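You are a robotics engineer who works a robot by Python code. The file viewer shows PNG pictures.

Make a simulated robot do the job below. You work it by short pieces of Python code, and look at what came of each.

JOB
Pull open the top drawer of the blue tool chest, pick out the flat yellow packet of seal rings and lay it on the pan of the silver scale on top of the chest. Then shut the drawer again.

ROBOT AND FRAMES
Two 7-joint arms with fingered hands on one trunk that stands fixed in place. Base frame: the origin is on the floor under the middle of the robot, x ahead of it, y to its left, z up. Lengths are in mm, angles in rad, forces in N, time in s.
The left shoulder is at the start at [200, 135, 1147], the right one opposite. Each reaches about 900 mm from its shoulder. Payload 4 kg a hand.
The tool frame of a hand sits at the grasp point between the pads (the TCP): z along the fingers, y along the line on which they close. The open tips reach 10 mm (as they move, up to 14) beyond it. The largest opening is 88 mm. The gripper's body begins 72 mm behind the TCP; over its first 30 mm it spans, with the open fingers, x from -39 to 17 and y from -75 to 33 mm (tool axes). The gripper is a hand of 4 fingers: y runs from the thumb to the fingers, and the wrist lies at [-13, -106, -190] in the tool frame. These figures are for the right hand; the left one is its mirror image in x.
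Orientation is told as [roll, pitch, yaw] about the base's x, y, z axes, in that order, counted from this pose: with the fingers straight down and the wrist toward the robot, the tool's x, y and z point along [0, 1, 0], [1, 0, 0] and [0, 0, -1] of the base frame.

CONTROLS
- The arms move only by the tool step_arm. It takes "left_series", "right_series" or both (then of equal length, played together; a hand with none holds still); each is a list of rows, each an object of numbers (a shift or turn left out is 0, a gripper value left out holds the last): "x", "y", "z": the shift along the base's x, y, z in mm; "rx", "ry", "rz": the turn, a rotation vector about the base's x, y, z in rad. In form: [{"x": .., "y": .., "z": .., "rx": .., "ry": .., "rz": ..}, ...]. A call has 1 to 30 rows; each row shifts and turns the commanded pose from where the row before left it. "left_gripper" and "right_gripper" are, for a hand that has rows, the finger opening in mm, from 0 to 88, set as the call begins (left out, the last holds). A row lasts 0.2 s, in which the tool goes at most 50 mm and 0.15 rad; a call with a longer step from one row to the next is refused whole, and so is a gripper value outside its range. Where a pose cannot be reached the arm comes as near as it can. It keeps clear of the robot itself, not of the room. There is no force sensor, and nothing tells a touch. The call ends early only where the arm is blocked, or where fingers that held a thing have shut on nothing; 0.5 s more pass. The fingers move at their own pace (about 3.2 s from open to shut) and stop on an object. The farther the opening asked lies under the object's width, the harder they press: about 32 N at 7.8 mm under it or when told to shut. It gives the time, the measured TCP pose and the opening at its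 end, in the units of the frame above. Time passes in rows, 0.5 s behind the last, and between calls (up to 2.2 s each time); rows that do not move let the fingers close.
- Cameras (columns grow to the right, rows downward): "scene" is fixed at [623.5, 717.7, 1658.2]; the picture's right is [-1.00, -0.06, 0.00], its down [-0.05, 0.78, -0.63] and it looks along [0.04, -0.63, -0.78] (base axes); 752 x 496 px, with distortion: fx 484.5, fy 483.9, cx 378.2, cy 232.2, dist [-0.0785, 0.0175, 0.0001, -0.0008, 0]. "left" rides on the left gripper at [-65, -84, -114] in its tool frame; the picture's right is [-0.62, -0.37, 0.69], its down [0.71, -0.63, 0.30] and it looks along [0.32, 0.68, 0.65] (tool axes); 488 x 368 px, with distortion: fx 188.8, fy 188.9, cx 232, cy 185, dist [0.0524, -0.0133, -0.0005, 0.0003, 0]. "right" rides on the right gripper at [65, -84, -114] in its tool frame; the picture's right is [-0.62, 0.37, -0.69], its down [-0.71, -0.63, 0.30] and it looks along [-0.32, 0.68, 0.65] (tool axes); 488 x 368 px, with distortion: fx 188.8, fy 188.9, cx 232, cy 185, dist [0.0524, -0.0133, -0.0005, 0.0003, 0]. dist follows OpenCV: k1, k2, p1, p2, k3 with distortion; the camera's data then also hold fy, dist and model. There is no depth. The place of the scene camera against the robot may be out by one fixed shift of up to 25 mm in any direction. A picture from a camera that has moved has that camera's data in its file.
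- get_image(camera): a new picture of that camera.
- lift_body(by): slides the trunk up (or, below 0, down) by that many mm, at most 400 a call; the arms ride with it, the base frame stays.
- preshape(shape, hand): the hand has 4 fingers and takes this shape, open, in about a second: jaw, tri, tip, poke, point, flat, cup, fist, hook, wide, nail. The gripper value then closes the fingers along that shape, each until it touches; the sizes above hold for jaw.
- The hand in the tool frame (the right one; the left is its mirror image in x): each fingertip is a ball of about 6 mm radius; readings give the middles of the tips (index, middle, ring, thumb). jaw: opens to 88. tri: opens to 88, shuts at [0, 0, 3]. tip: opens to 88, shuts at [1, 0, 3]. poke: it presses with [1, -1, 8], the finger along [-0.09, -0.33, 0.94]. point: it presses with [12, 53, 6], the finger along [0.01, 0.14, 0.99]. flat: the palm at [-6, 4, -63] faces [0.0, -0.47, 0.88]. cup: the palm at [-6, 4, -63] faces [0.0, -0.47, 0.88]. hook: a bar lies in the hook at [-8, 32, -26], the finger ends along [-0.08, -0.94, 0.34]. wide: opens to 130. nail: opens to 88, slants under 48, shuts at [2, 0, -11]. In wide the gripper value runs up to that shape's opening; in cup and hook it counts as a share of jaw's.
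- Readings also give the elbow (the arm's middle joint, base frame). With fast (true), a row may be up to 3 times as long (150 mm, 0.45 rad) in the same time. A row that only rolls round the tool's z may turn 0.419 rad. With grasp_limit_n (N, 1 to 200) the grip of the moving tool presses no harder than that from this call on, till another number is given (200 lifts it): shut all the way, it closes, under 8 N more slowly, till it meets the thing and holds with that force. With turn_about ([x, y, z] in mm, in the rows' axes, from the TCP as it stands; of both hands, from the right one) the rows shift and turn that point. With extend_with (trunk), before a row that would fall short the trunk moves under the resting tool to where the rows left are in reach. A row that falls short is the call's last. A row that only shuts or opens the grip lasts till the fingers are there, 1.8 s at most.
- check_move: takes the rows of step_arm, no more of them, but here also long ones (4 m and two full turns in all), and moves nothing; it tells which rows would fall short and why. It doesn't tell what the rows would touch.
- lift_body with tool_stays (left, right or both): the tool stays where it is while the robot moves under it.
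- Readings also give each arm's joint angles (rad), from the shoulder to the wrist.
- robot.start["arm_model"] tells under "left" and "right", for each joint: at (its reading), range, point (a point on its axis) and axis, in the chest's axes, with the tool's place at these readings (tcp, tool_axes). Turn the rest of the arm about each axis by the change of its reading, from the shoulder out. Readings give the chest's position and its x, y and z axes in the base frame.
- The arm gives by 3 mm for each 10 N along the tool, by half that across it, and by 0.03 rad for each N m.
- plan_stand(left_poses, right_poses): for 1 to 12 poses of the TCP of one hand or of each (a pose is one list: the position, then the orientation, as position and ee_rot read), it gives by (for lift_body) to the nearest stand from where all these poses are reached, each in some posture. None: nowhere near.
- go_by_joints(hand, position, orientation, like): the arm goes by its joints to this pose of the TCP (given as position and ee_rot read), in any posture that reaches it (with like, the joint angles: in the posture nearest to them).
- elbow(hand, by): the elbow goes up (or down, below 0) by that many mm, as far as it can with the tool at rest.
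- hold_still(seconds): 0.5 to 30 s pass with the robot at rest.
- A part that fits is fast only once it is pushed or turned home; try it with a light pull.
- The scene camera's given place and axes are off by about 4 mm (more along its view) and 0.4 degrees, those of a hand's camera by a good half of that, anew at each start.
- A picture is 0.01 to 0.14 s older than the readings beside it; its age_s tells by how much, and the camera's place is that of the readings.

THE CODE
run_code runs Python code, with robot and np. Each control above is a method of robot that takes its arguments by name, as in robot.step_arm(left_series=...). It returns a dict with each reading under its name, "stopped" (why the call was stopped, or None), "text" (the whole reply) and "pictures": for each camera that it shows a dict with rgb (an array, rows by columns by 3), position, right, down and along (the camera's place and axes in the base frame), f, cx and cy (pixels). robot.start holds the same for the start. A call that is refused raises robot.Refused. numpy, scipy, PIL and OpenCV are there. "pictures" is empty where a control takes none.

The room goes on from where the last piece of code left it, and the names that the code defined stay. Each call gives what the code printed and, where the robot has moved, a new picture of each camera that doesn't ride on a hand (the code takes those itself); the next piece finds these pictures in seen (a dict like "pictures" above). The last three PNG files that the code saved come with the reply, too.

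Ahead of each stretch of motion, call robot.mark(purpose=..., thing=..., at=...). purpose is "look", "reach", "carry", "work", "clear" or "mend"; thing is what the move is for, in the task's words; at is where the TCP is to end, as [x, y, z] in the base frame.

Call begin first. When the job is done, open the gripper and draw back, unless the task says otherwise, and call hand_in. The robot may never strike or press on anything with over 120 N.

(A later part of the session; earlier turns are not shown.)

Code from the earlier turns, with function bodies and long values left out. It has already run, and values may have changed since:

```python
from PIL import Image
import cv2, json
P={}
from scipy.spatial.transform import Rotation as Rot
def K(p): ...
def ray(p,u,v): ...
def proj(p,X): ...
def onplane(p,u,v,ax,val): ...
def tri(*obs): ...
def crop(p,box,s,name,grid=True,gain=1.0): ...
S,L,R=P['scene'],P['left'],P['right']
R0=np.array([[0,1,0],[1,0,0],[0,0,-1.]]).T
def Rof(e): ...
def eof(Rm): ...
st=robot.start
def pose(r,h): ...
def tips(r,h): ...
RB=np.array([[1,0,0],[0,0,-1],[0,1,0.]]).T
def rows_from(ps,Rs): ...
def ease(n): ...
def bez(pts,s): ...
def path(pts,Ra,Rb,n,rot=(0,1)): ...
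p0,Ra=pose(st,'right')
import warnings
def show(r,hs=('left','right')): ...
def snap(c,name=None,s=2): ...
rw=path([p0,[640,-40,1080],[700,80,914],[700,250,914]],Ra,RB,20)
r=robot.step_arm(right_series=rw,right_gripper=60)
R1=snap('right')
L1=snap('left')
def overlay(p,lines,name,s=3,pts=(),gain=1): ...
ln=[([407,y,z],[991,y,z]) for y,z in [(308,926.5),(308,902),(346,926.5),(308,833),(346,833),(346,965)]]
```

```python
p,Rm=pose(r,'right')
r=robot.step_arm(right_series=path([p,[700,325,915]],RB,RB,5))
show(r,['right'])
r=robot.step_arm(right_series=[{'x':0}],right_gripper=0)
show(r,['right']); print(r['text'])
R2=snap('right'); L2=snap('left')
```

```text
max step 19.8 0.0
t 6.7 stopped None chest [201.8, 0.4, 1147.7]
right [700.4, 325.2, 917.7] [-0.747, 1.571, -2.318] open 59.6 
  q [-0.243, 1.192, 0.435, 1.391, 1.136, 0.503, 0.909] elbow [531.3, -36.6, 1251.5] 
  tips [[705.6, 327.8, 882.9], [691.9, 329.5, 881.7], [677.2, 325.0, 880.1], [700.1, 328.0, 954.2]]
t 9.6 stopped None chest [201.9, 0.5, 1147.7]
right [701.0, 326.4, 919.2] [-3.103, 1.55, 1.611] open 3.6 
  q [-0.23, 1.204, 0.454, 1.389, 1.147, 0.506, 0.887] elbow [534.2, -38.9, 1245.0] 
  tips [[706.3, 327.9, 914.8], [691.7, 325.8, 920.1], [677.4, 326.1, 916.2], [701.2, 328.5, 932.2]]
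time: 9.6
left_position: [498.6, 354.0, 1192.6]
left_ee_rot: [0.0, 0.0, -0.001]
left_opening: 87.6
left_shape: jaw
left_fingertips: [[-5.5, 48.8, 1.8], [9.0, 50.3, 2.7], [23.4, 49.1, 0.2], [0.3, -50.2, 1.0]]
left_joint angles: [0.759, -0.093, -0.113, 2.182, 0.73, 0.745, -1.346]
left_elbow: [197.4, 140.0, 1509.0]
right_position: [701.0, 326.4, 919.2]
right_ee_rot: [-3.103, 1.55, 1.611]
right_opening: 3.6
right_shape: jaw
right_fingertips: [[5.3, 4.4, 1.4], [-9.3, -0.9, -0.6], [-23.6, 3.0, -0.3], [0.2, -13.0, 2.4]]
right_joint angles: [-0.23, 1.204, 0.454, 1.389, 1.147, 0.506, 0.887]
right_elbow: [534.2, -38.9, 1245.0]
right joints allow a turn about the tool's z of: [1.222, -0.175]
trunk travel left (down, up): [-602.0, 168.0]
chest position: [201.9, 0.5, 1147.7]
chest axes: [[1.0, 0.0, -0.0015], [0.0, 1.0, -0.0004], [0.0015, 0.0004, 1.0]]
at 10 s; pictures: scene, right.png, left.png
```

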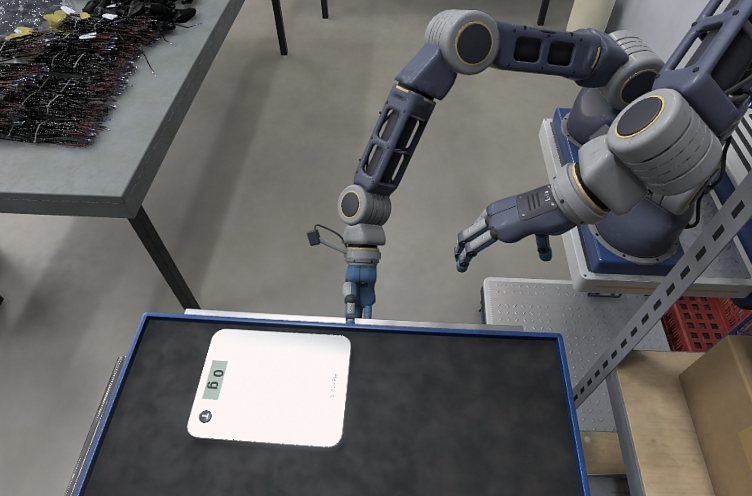

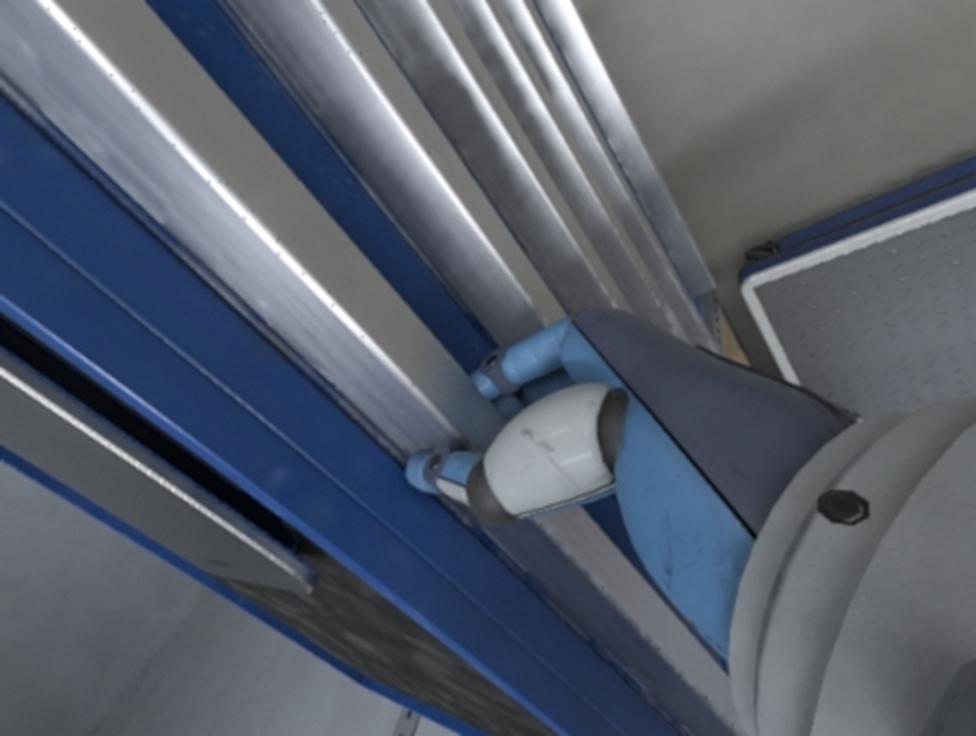

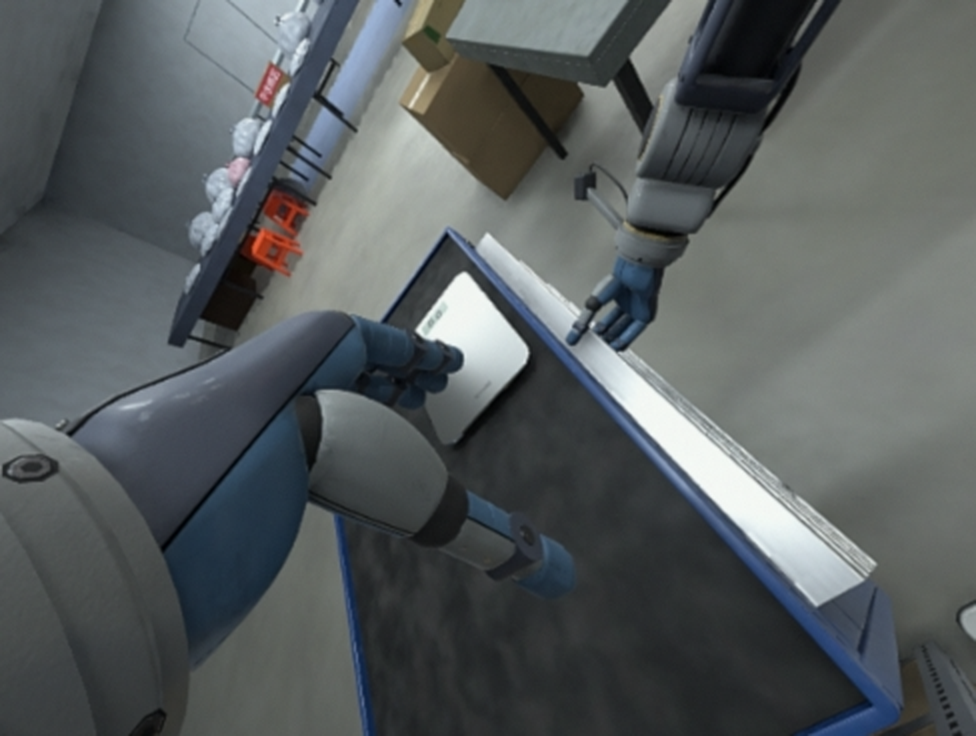

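```python
print('back rim',onplane(L,175,305,2,964))
robot.mark(purpose='work',thing='top drawer of the blue tool chest',at=[700,85,918])
r=robot.step_arm(right_series=path([[0,0,0],[0,-240,0]],RB,RB,16))
show(r,['right'])
R3=snap('right'); L3=snap('left'); S3=snap('scene')
```

```text
back rim [629.103 799.171 964.   ]
max step 19.8 0.0
t 13.2 stopped None chest [201.9, 0.2, 1147.6]
right [700.1, 85.2, 918.2] [-3.129, 1.548, 1.585] open 3.2 
  q [0.223, 1.079, 0.389, 1.709, 1.042, 0.721, 0.625] elbow [530.3, -194.4, 1285.1] 
  tips [[705.3, 88.6, 912.8], [691.8, 84.7, 918.6], [676.5, 84.9, 915.2], [700.3, 87.3, 931.3]]
at 13 s; pictures: scene, right.png, left.png, scene.png
```

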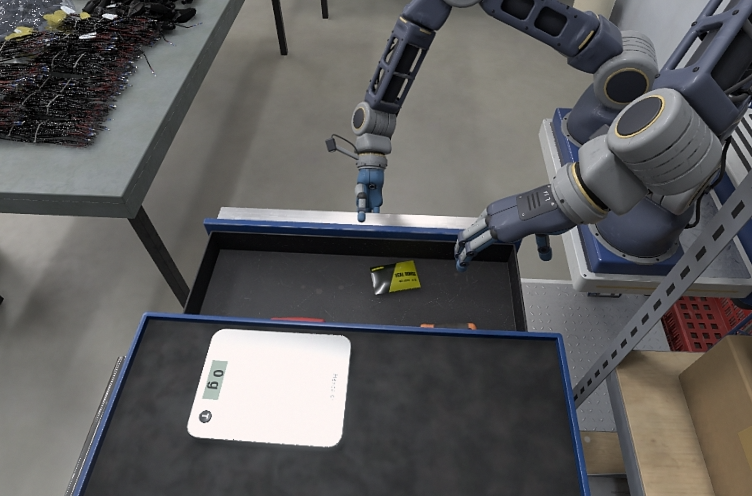

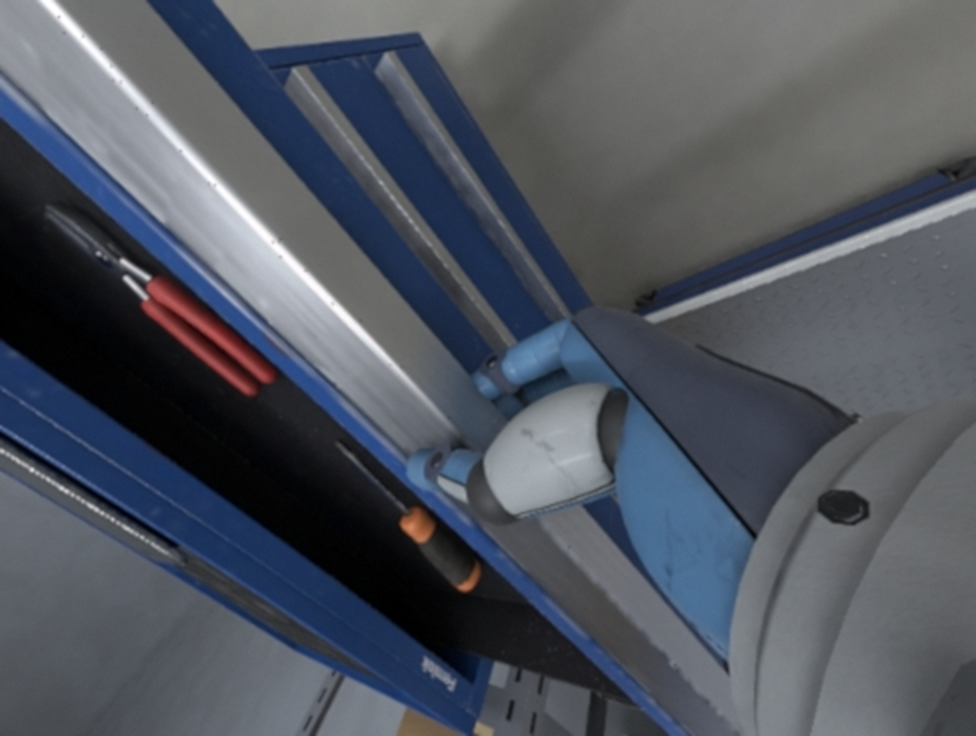

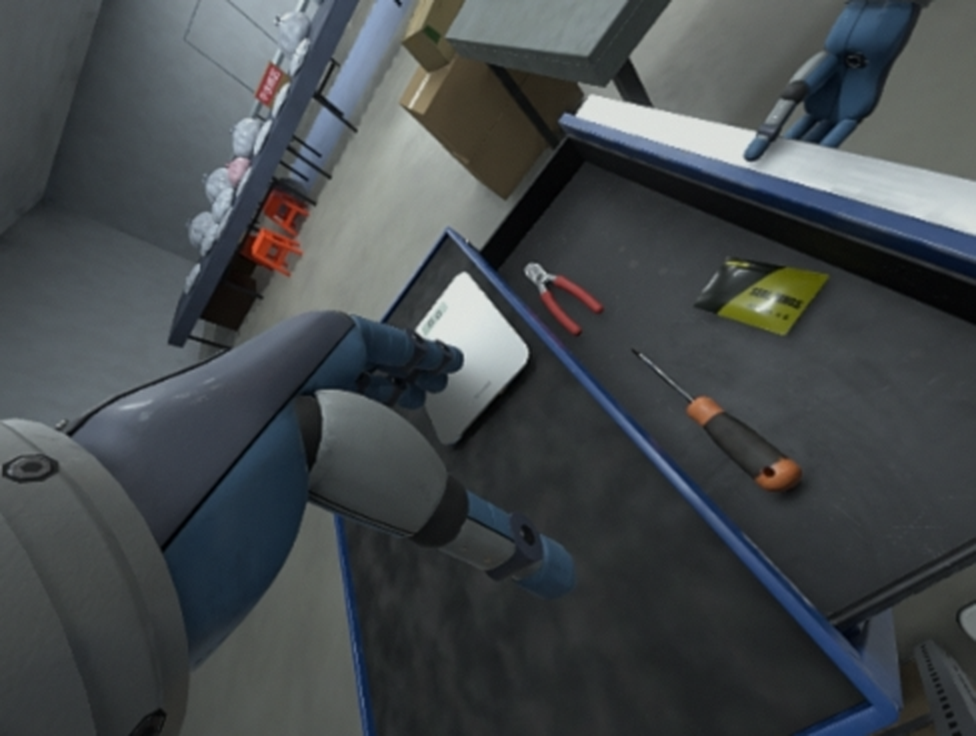

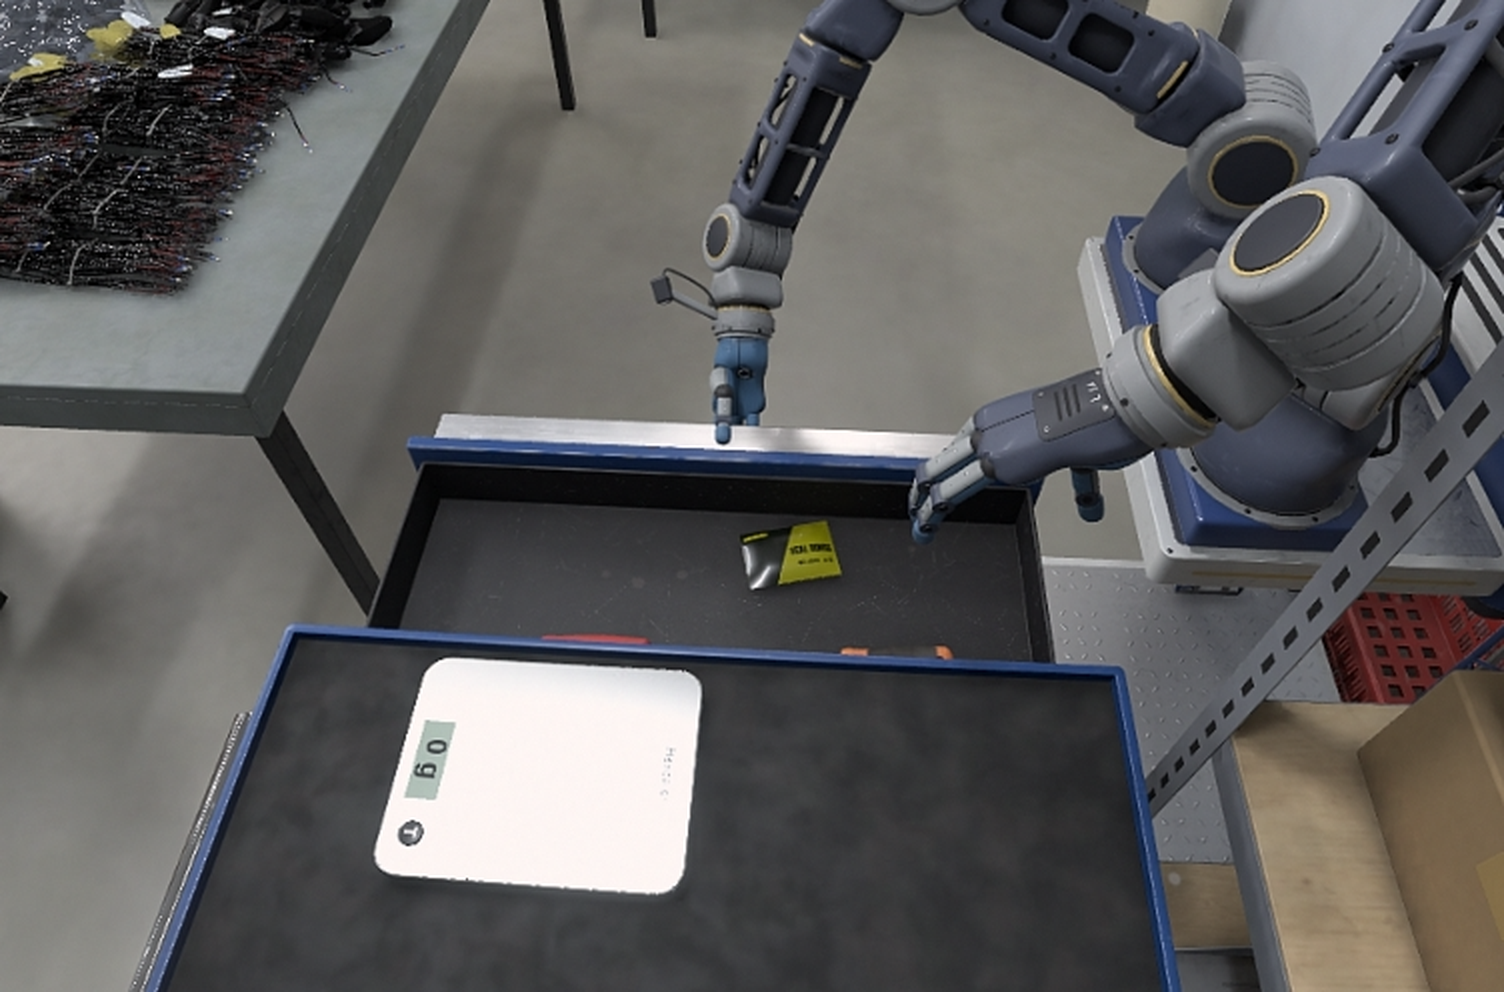

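```python
def avg(c,n=6):
    ps=[robot.get_image(camera=c)['pictures'][c] for _ in range(n)]
    p=dict(ps[-1]); p['rgb']=np.mean([q['rgb'] for q in ps],0).round().astype(np.uint8); return p
crop(S3,(350,235,445,310),12,'a.png',gain=1.5)
crop(L3,(335,105,430,180),12,'b.png',gain=1.5)
crop(S3,(190,195,400,275),6,'c.png',gain=1.8)
```

```text
at 13 s; pictures: a.png, b.png, c.png
```

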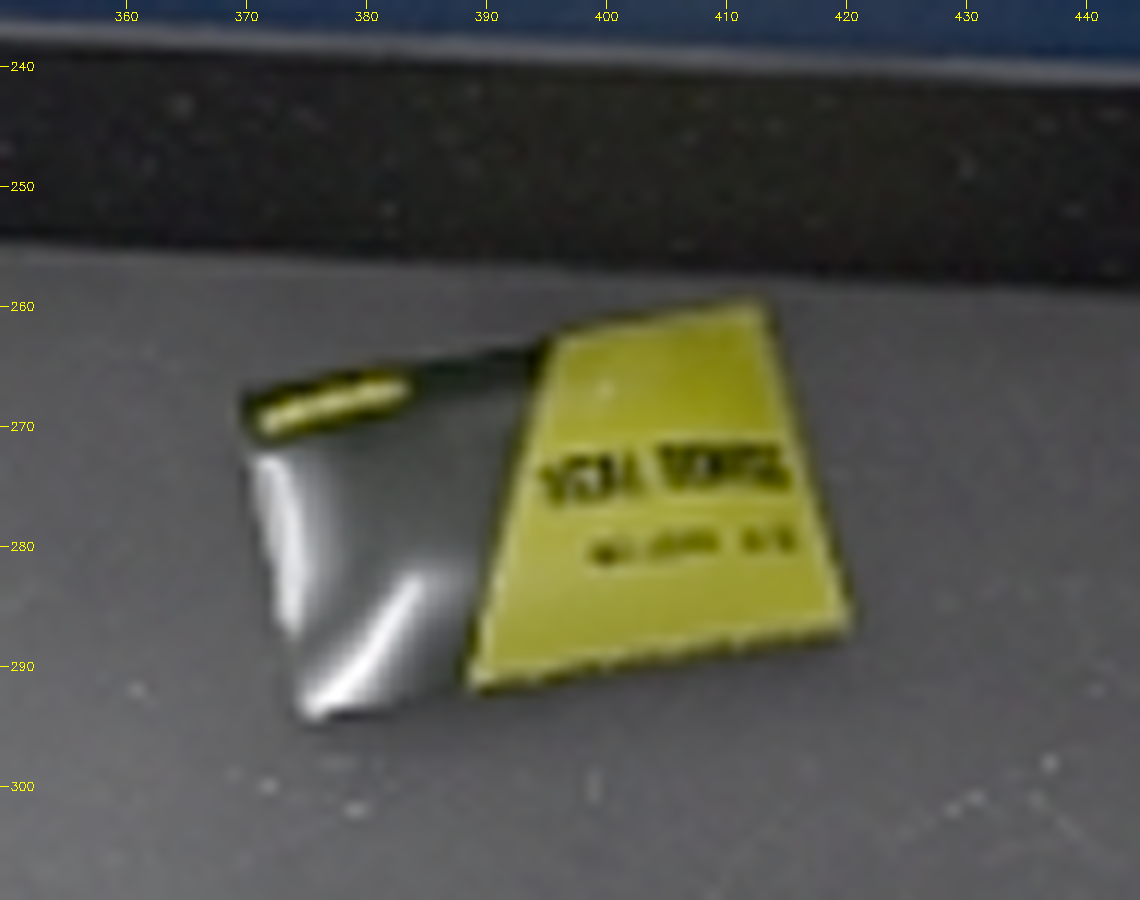

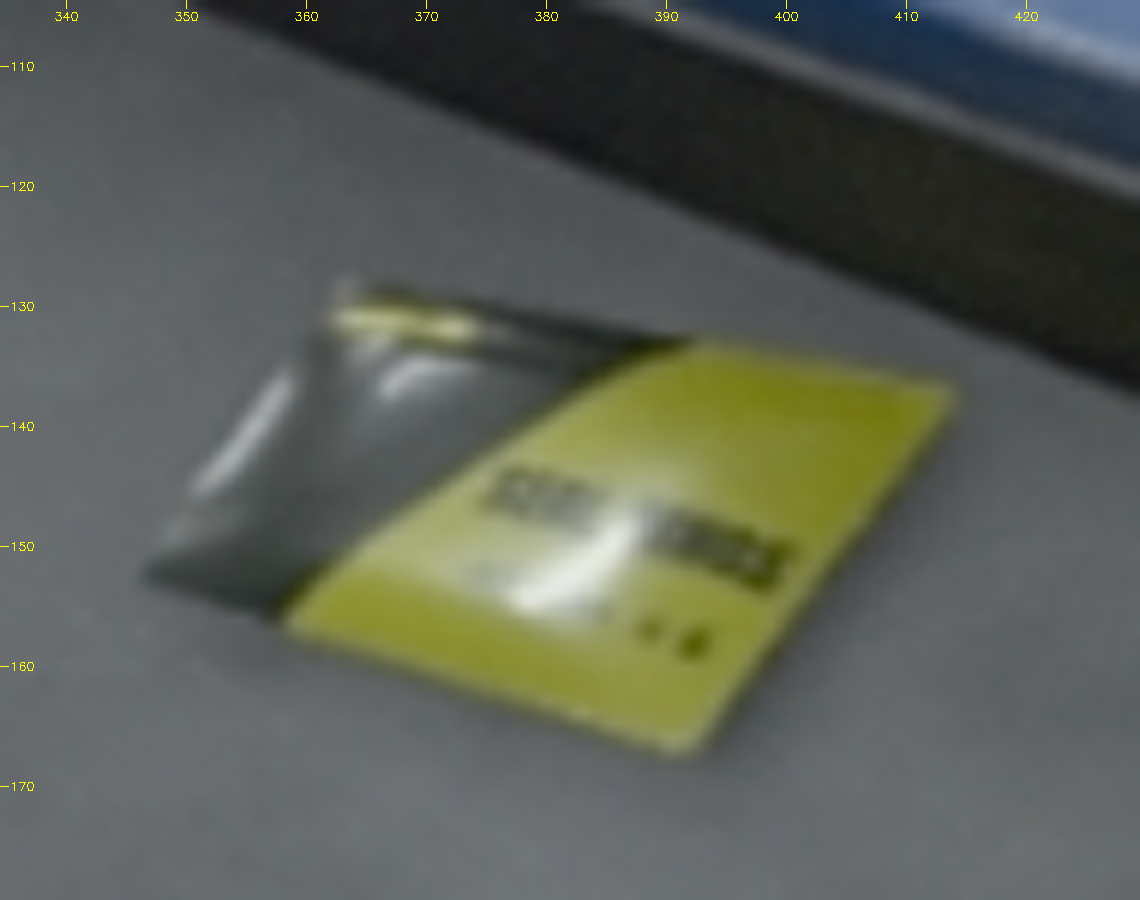

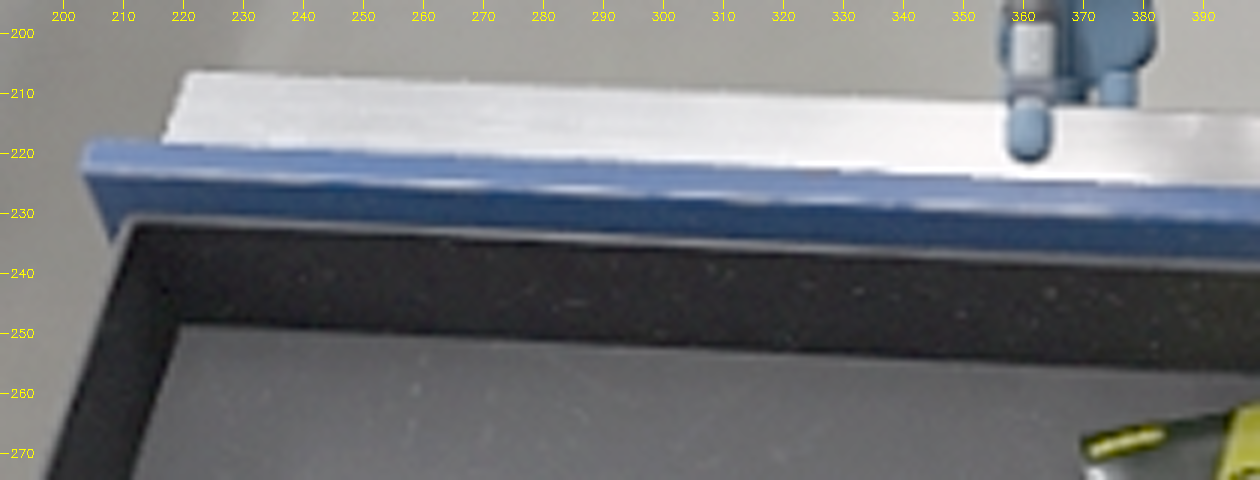

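```python
from scipy.optimize import least_squares
r_open=r
def adj(p,v):
    q=dict(p); M=Rot.from_rotvec(v[3:6]).as_matrix()
    q['position']=np.array(p['position'])+v[:3]
    for k in ['right','down','along']: q[k]=M@np.array(p[k])
    return q
def adjc(p,v): # in camera axes
    A=np.array([p['right'],p['down'],p['along']]).T
    return adj(p,np.r_[A@v[:3],A@v[3:6]])
known=[(tips(st,'left')[3],(545.3,254.3)),(tips(st,'left')[2],(461.7,265.8)),(tips(st,'right')[0],(411,48.7)),(tips(st,'right')[3],(467,48.3)),(tips(r,'right')[3],(361,218))]
shared={'pfar':[('S',S,186,308.3),('L',L,243.3,116),('R',R,115.5,6)],
 'pnear':[('S',S,523,325.3),('L',L,431.5,290)],
 'k1':[('S',S3,369.3,267.2),('L',L3,363.3,127.8)],
 'k2':[('S',S3,413,259.3),('L',L3,414.3,136.8)],
 'k3':[('S',S3,420.5,287.3),('L',L3,392,167.8)],
 'k4':[('S',S3,375,294.7),('L',L3,346,152.8)],
 'k5':[('S',S3,388.5,292),('L',L3,358,156.8)],
 'k6':[('S',S3,395.3,262.5),('L',L3,391.5,133)],
 'txt':[('S',S3,405,274),('L',L3,387.5,148.7)],
 'txt2':[('S',S3,414.8,279.2),('L',L3,392.3,158)],
 'floorc':[('S',S3,219.3,248.5),('L',L3,292.5,80.5)],
 'pfar2':[('S',S3,220.7,206.3),('L',L3,294.3,46.8)],
 'cfar':[('S',S,146.5,315.5),('L',L,223.3,116)],
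 'cnear':[('S',S,557,337),('L',L,435.5,352)],
}
def cam(t,p,x): return adj(p,x[:6]) if t=='S' else adjc(p,x[6:12] if t=='L' else x[12:18])
def res(x):
    o=[]
    for X,uv in known: o+=list((proj(adj(S,x[:6]),X)[0]-uv)/1.0)
    for k,ob in shared.items():
        cs=[(cam(t,p,x),u,v) for t,p,u,v in ob]
        A=np.zeros((3,3));b=np.zeros(3)
        for p,u,v in cs:
            oo,d=ray(p,u,v);M=np.eye(3)-np.outer(d,d);A+=M;b+=M@oo
        X=np.linalg.solve(A,b)
        for p,u,v in cs: o+=list((proj(p,X)[0]-(u,v))/0.6)
        if k.startswith('p'): o.append((X[2]-925.5)/1.0)
    o+=list(x[:3]/15)+list(x[3:6]/0.005)+list(x[6:9]/1.5)+list(x[9:12]/0.003)+list(x[12:15]/1.5)+list(x[15:18]/0.003)
    return np.array(o)
sol=least_squares(res,np.zeros(18),x_scale=[1,1,1,.001,.001,.001]*3); XC=sol.x; print(XC,sol.cost,res(XC)[:10])
T={}
for k,ob in shared.items():
    T[k],e=tri(*[(cam(t,p,XC),u,v) for t,p,u,v in ob]); print(k,T[k],e)
for a,b in [('k1','k2'),('k2','k3'),('k3','k4'),('k4','k1')]:
    d=T[b]-T[a]; print(np.linalg.norm(d),np.degrees(np.arctan2(d[1],d[0])))
Sc=adj(S3,XC[:6]); Lc=adjc(L3,XC[6:12])
crop(S3,(180,320,360,455),6,'a.png')
print('disp',tri((Sc,214,359.7),(Lc,221,150.3)),tri((Sc,227.3,360.5),(Lc,223.5,153.5)))
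```

```text
[ 2.26  -8.47   2.741  0.001 -0.004 -0.003  1.449 -0.94  -1.504  0.001
  0.001 -0.     0.006  0.253  0.227 -0.001  0.    -0.   ] 10.251567384896791 [-1.484 -0.454  1.271 -0.353  1.264 -0.613 -0.18  -0.311  0.028 -0.266]
pfar [991.3 306.3 924.8] [1.1, 1.9, 1.2]
pnear [406.8 307.3 926.3] [0.3, 0.3]
k1 [680.5 154.1 857.3] [0.0, 0.0]
k2 [592.9 131.2 859.3] [0.1, 0.1]
k3 [577.1 193.4 853. ] [0.1, 0.1]
k4 [665.6 215.2 854. ] [0.8, 0.8]
k5 [639.3 208.6 854.5] [0.1, 0.1]
k6 [628.5 140.2 857.6] [0.4, 0.4]
txt [608.2 169.3 860.7] [0.4, 0.4]
txt2 [588.6 179.6 859.6] [0.2, 0.2]
floorc [1002.2  118.1  846.3] [0.9, 0.9]
pfar2 [992.1  67.4 926.2] [0.4, 0.4]
cfar [1034.1  347.5  962.9] [1.2, 1.2]
cnear [366.6 348.2 967.2] [0.2, 0.2]
90.56583240935846 -165.34984185934883
64.48387395310552 104.25277977453891
91.15091881050898 13.83804172162865
62.97705931527764 -76.29519776083058
disp (array([895.2, 420.9, 976.7]), [0.2, 0.2]) (array([874.9, 420.2, 976. ]), [0.1, 0.1])
at 13 s; pictures: a.png
```

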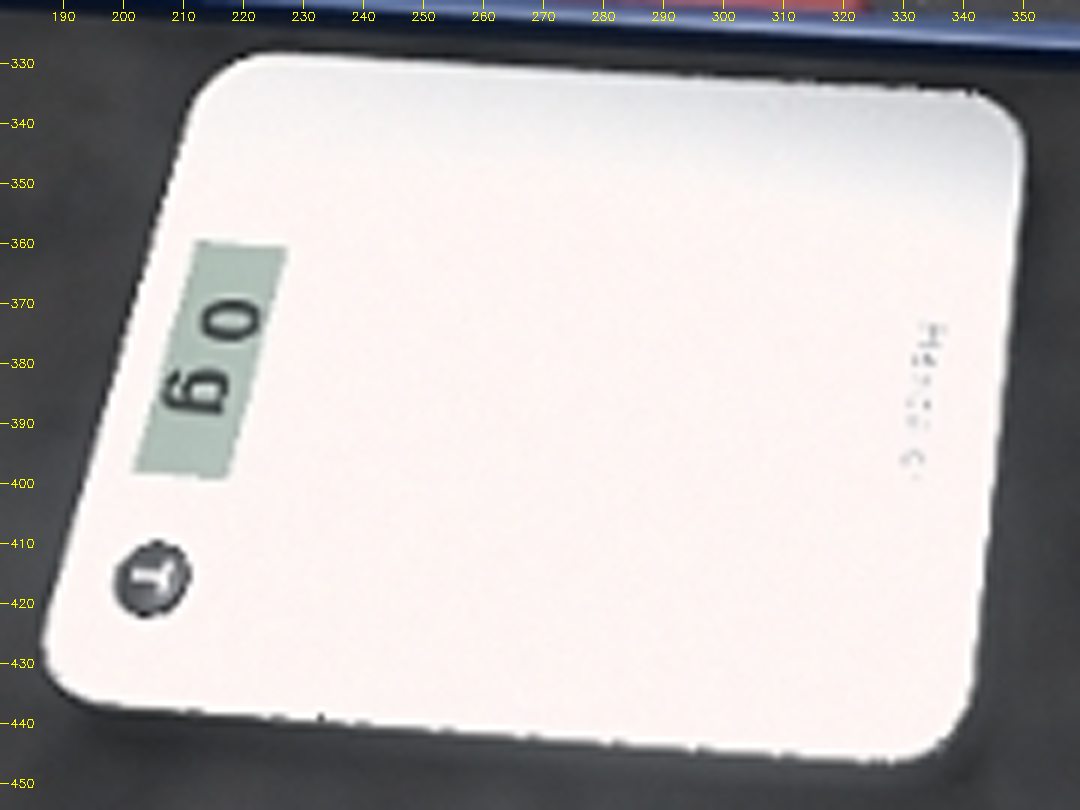

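```python
def xline(*obs):
    A=[];b=[]
    for p,u,v in obs:
        o,d=ray(p,u,v); n=np.array([d[2],-d[1]]); n/=np.linalg.norm(n); A.append(n); b.append(n@o[1:])
    return np.linalg.lstsq(np.array(A),np.array(b),rcond=None)[0]
print('floor edge',xline((Sc,400,256.8),(Lc,400,125.2)))
print('wall top',xline((Sc,400,238.7),(Lc,410,113.2)))
print('front top',xline((Sc,390,230.5),(Lc,420,108)), tri((Sc,203.5,222.5),(Lc,280,61.5)))
sc=[onplane(Sc,*uv,2,976) for uv in [(280,331.3),(347,385),(270,442),(199,380)]]; print(sc, onplane(Sc,205,416,2,976))
print('thumb',[onplane(adj(S,XC[:6]),*uv,1,-96.5) for uv in [(467,48.3),(465.5,42.5),(461.5,28)]])
Rg=Rof([0,0,np.radians(14)])
pl,Rl=pose(r,'left')
rw=path([pl,[590,220,1100],[630,170,1010],[630,170,915]],Rl,Rg,13)
print(robot.check_move(left_series=rw+[{'z':-60},{'z':170},{'x':175,'y':285},{'z':-40}])['text'])
```

```text
floor edge [118.804 849.05 ]
wall top [118.287 908.989]
front top [115.654 930.045] (array([1016.8,  111. ,  921.4]), [1.7, 1.7])
[array([803.583, 366.333, 976.   ]), array([690.025, 446.539, 976.   ]), array([787.126, 534.069, 976.   ]), array([909.64 , 453.819, 976.   ])] [886.248 505.602 976.   ]
thumb [array([ 515.775,  -96.5  , 1198.92 ]), array([ 519.902,  -96.5  , 1210.18 ]), array([ 530.31 ,  -96.5  , 1237.447])]
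max step 39.8 0.025
every row is in reach
left fingertips at the last pose, as now bent (base frame): [[853.0, 462.0, 983.0], [850.0, 476.0, 982.0], [847.0, 489.0, 985.0], [755.0, 443.0, 984.0]]
at 13 s; pictures: scene
```

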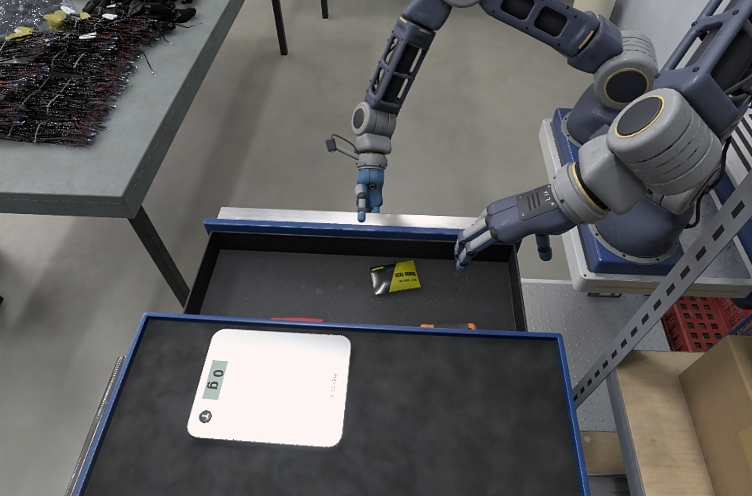

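```python
Rg=Rof([0,0,np.radians(-76)])
print(Rg.T)
print('post',onplane(Lc,463,322,2,0))
rw=path([pl,[590,230,1100],[627,178,1010],[627,178,950]],Rl,Rg,14)
print(robot.check_move(left_series=rw+[{'z':-95},{'z':170},{'x':175,'y':275,'rz':1.0},{'z':-40}])['text'])
print(robot.check_move(left_series=rw+[{'z':-95},{'z':170},{'x':175,'y':275},{'z':-40}])['text'])
```

```text
[[ 0.97   0.242  0.   ]
 [ 0.242 -0.97   0.   ]
 [ 0.     0.    -1.   ]]
post [268.996 363.322   0.   ]
max step 35.8 0.125
every row is in reach
left fingertips at the last pose, as now bent (base frame): [[845.0, 432.0, 983.0], [851.0, 445.0, 982.0], [855.0, 458.0, 985.0], [753.0, 469.0, 984.0]]
left hand would fall short: row 17, 18 (row 17: the arm is stretched; short by 48.0 mm and 0.0 rad; no clear posture reaches the last pose from here; it does with the tool turned by [0.454, -0.262, 0.0] rad about the base axes; with extend_with the robot looks for a place from which the rows are in reach)
left fingertips at the last pose, as now bent (base frame): [[808.0, 404.0, 983.0], [821.0, 406.0, 982.0], [835.0, 410.0, 985.0], [788.0, 501.0, 984.0]]
at 13 s; pictures: scene
```

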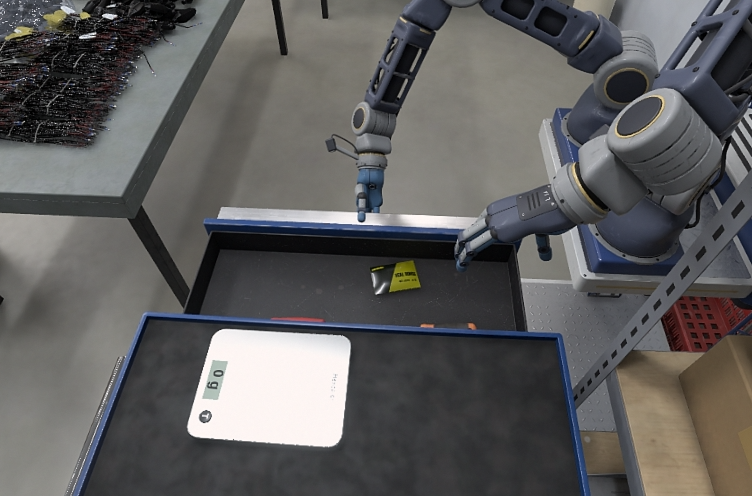

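```python
robot.mark(purpose='reach',thing='flat yellow packet of seal rings',at=[626,175,859])
rw=path([pl,[590,230,1100],[626,176,1010],[626,176,935]],Rl,Rg,14)
r=robot.step_arm(left_series=rw,left_gripper=76)
show(r)
L4=snap('left',s=3); R4=snap('right'); S4=robot.get_image(camera='scene')['pictures']['scene']
crop(S4,(330,180,480,330),7,'a.png',gain=1.4)
```

```text
max step 36.0 0.125
t 17.2 stopped None chest [202.5, -0.6, 1146.2]
left [623.6, 177.6, 934.8] [-0.003, -0.004, -1.324] open 74.1 
  q [0.492, 0.717, 0.183, 1.983, 0.853, 0.724, -2.402] elbow [436.1, 252.2, 1394.2] 
  tips [[630.4, 133.6, 932.2], [642.4, 137.4, 930.9], [657.4, 140.4, 934.8], [612.3, 221.1, 932.8]]
right [700.2, 85.1, 918.3] [-3.131, 1.548, 1.583] open 3.2 
  q [0.223, 1.079, 0.389, 1.71, 1.042, 0.721, 0.623] elbow [530.3, -194.4, 1285.1] 
  tips [[705.4, 88.5, 912.9], [691.9, 84.6, 918.7], [676.6, 84.8, 915.3], [700.4, 87.2, 931.4]]
at 17 s; pictures: scene, left.png, right.png, a.png
```

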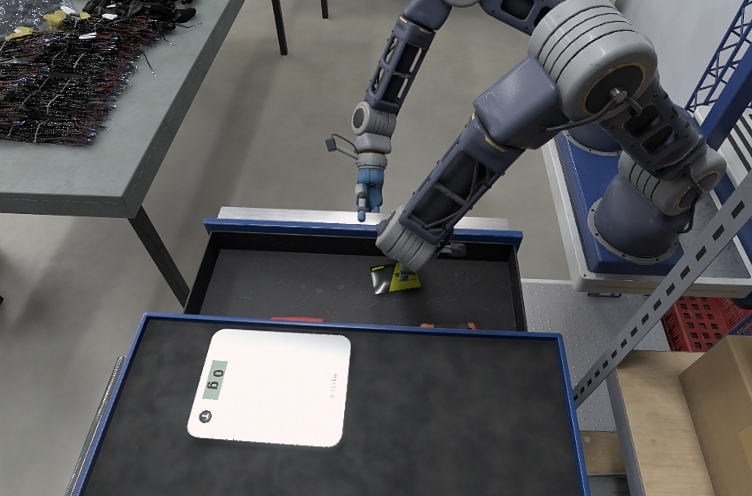

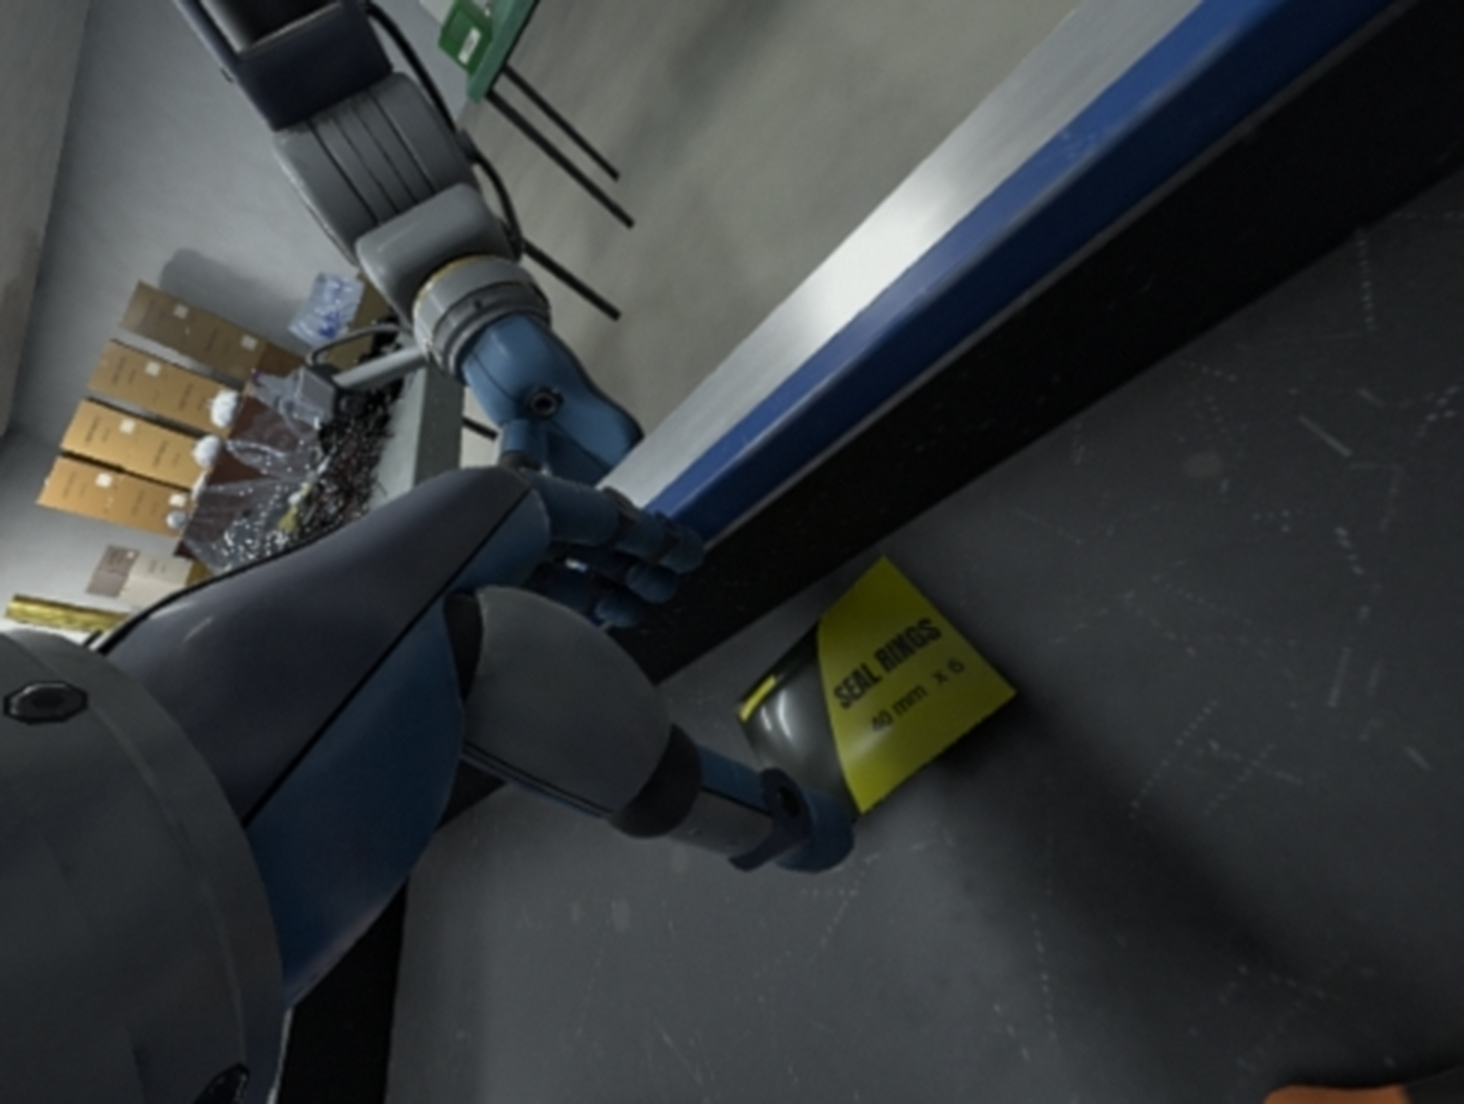

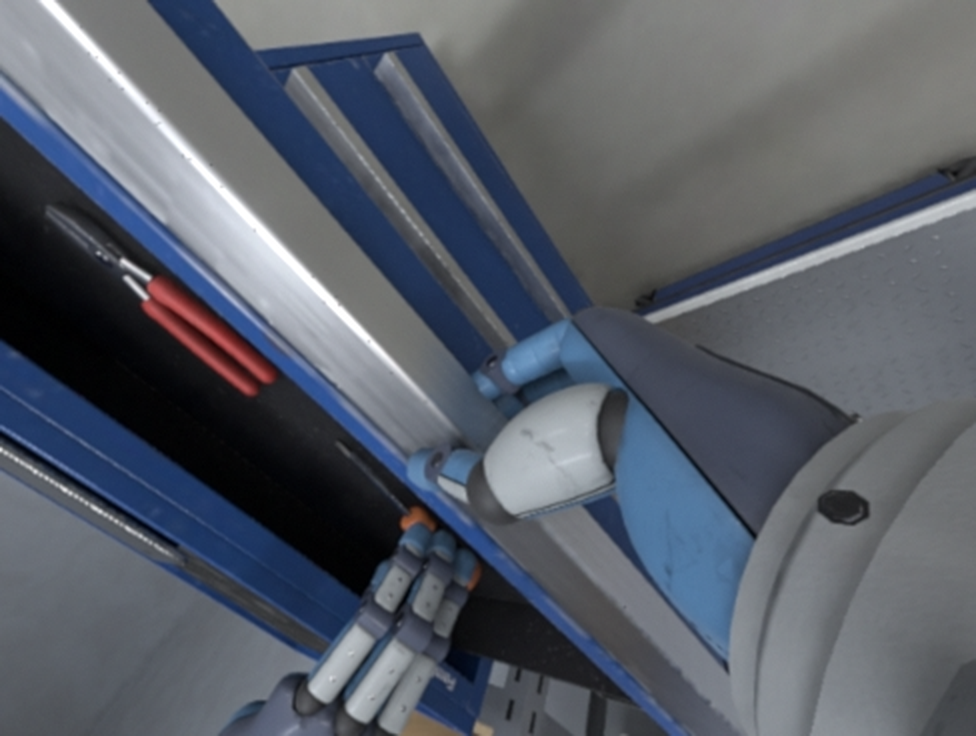

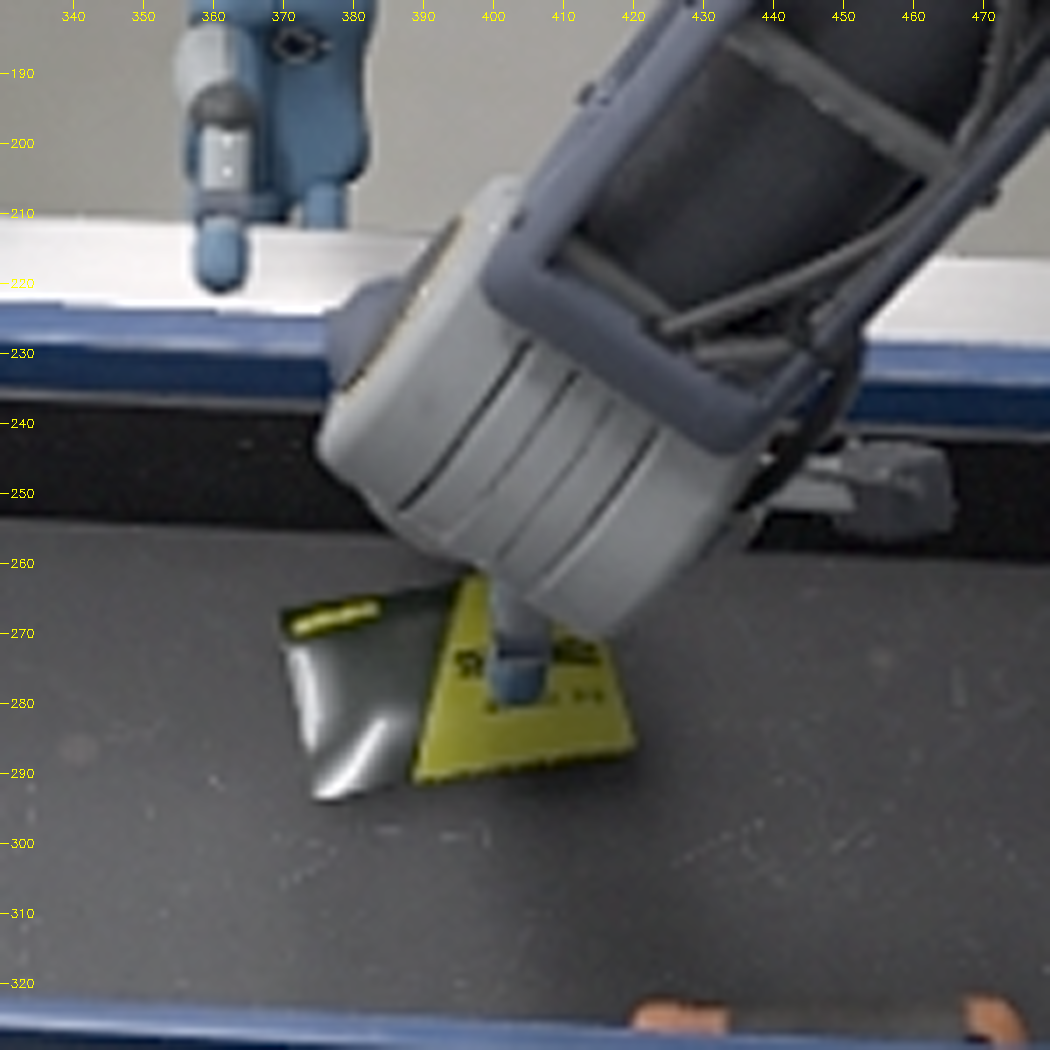

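```python
crop(L4,(190,160,350,300),7,'a.png',gain=1.8)
crop(S3,(300,240,530,330),6,'b.png',gain=1.5)
crop(L4,(250,50,488,368),4,'c.png',gain=1.6)
L4c=adjc(L4,XC[6:12])
print(proj(L4,tips(r,'left')),proj(L4c,tips(r,'left')),proj(Sc,tips(r,'left')))
for k in ['k1','k2','k3','k5','k6']: print(k,proj(L4c,T[k]))
```

```text
[[227.572 183.382]
 [220.969 193.206]
 [208.787 202.302]
 [271.63  273.66 ]] [[225.856 184.603]
 [219.333 194.327]
 [207.254 203.342]
 [268.631 274.316]] [[395.38  237.284]
 [389.053 238.934]
 [381.13  238.607]
 [403.599 275.502]]
k1 [[243.658 235.728]]
k2 [[293.415 185.074]]
k3 [[338.74  231.142]]
k5 [[287.392 270.171]]
k6 [[271.859 207.199]]
at 17 s; pictures: a.png, b.png, c.png
```

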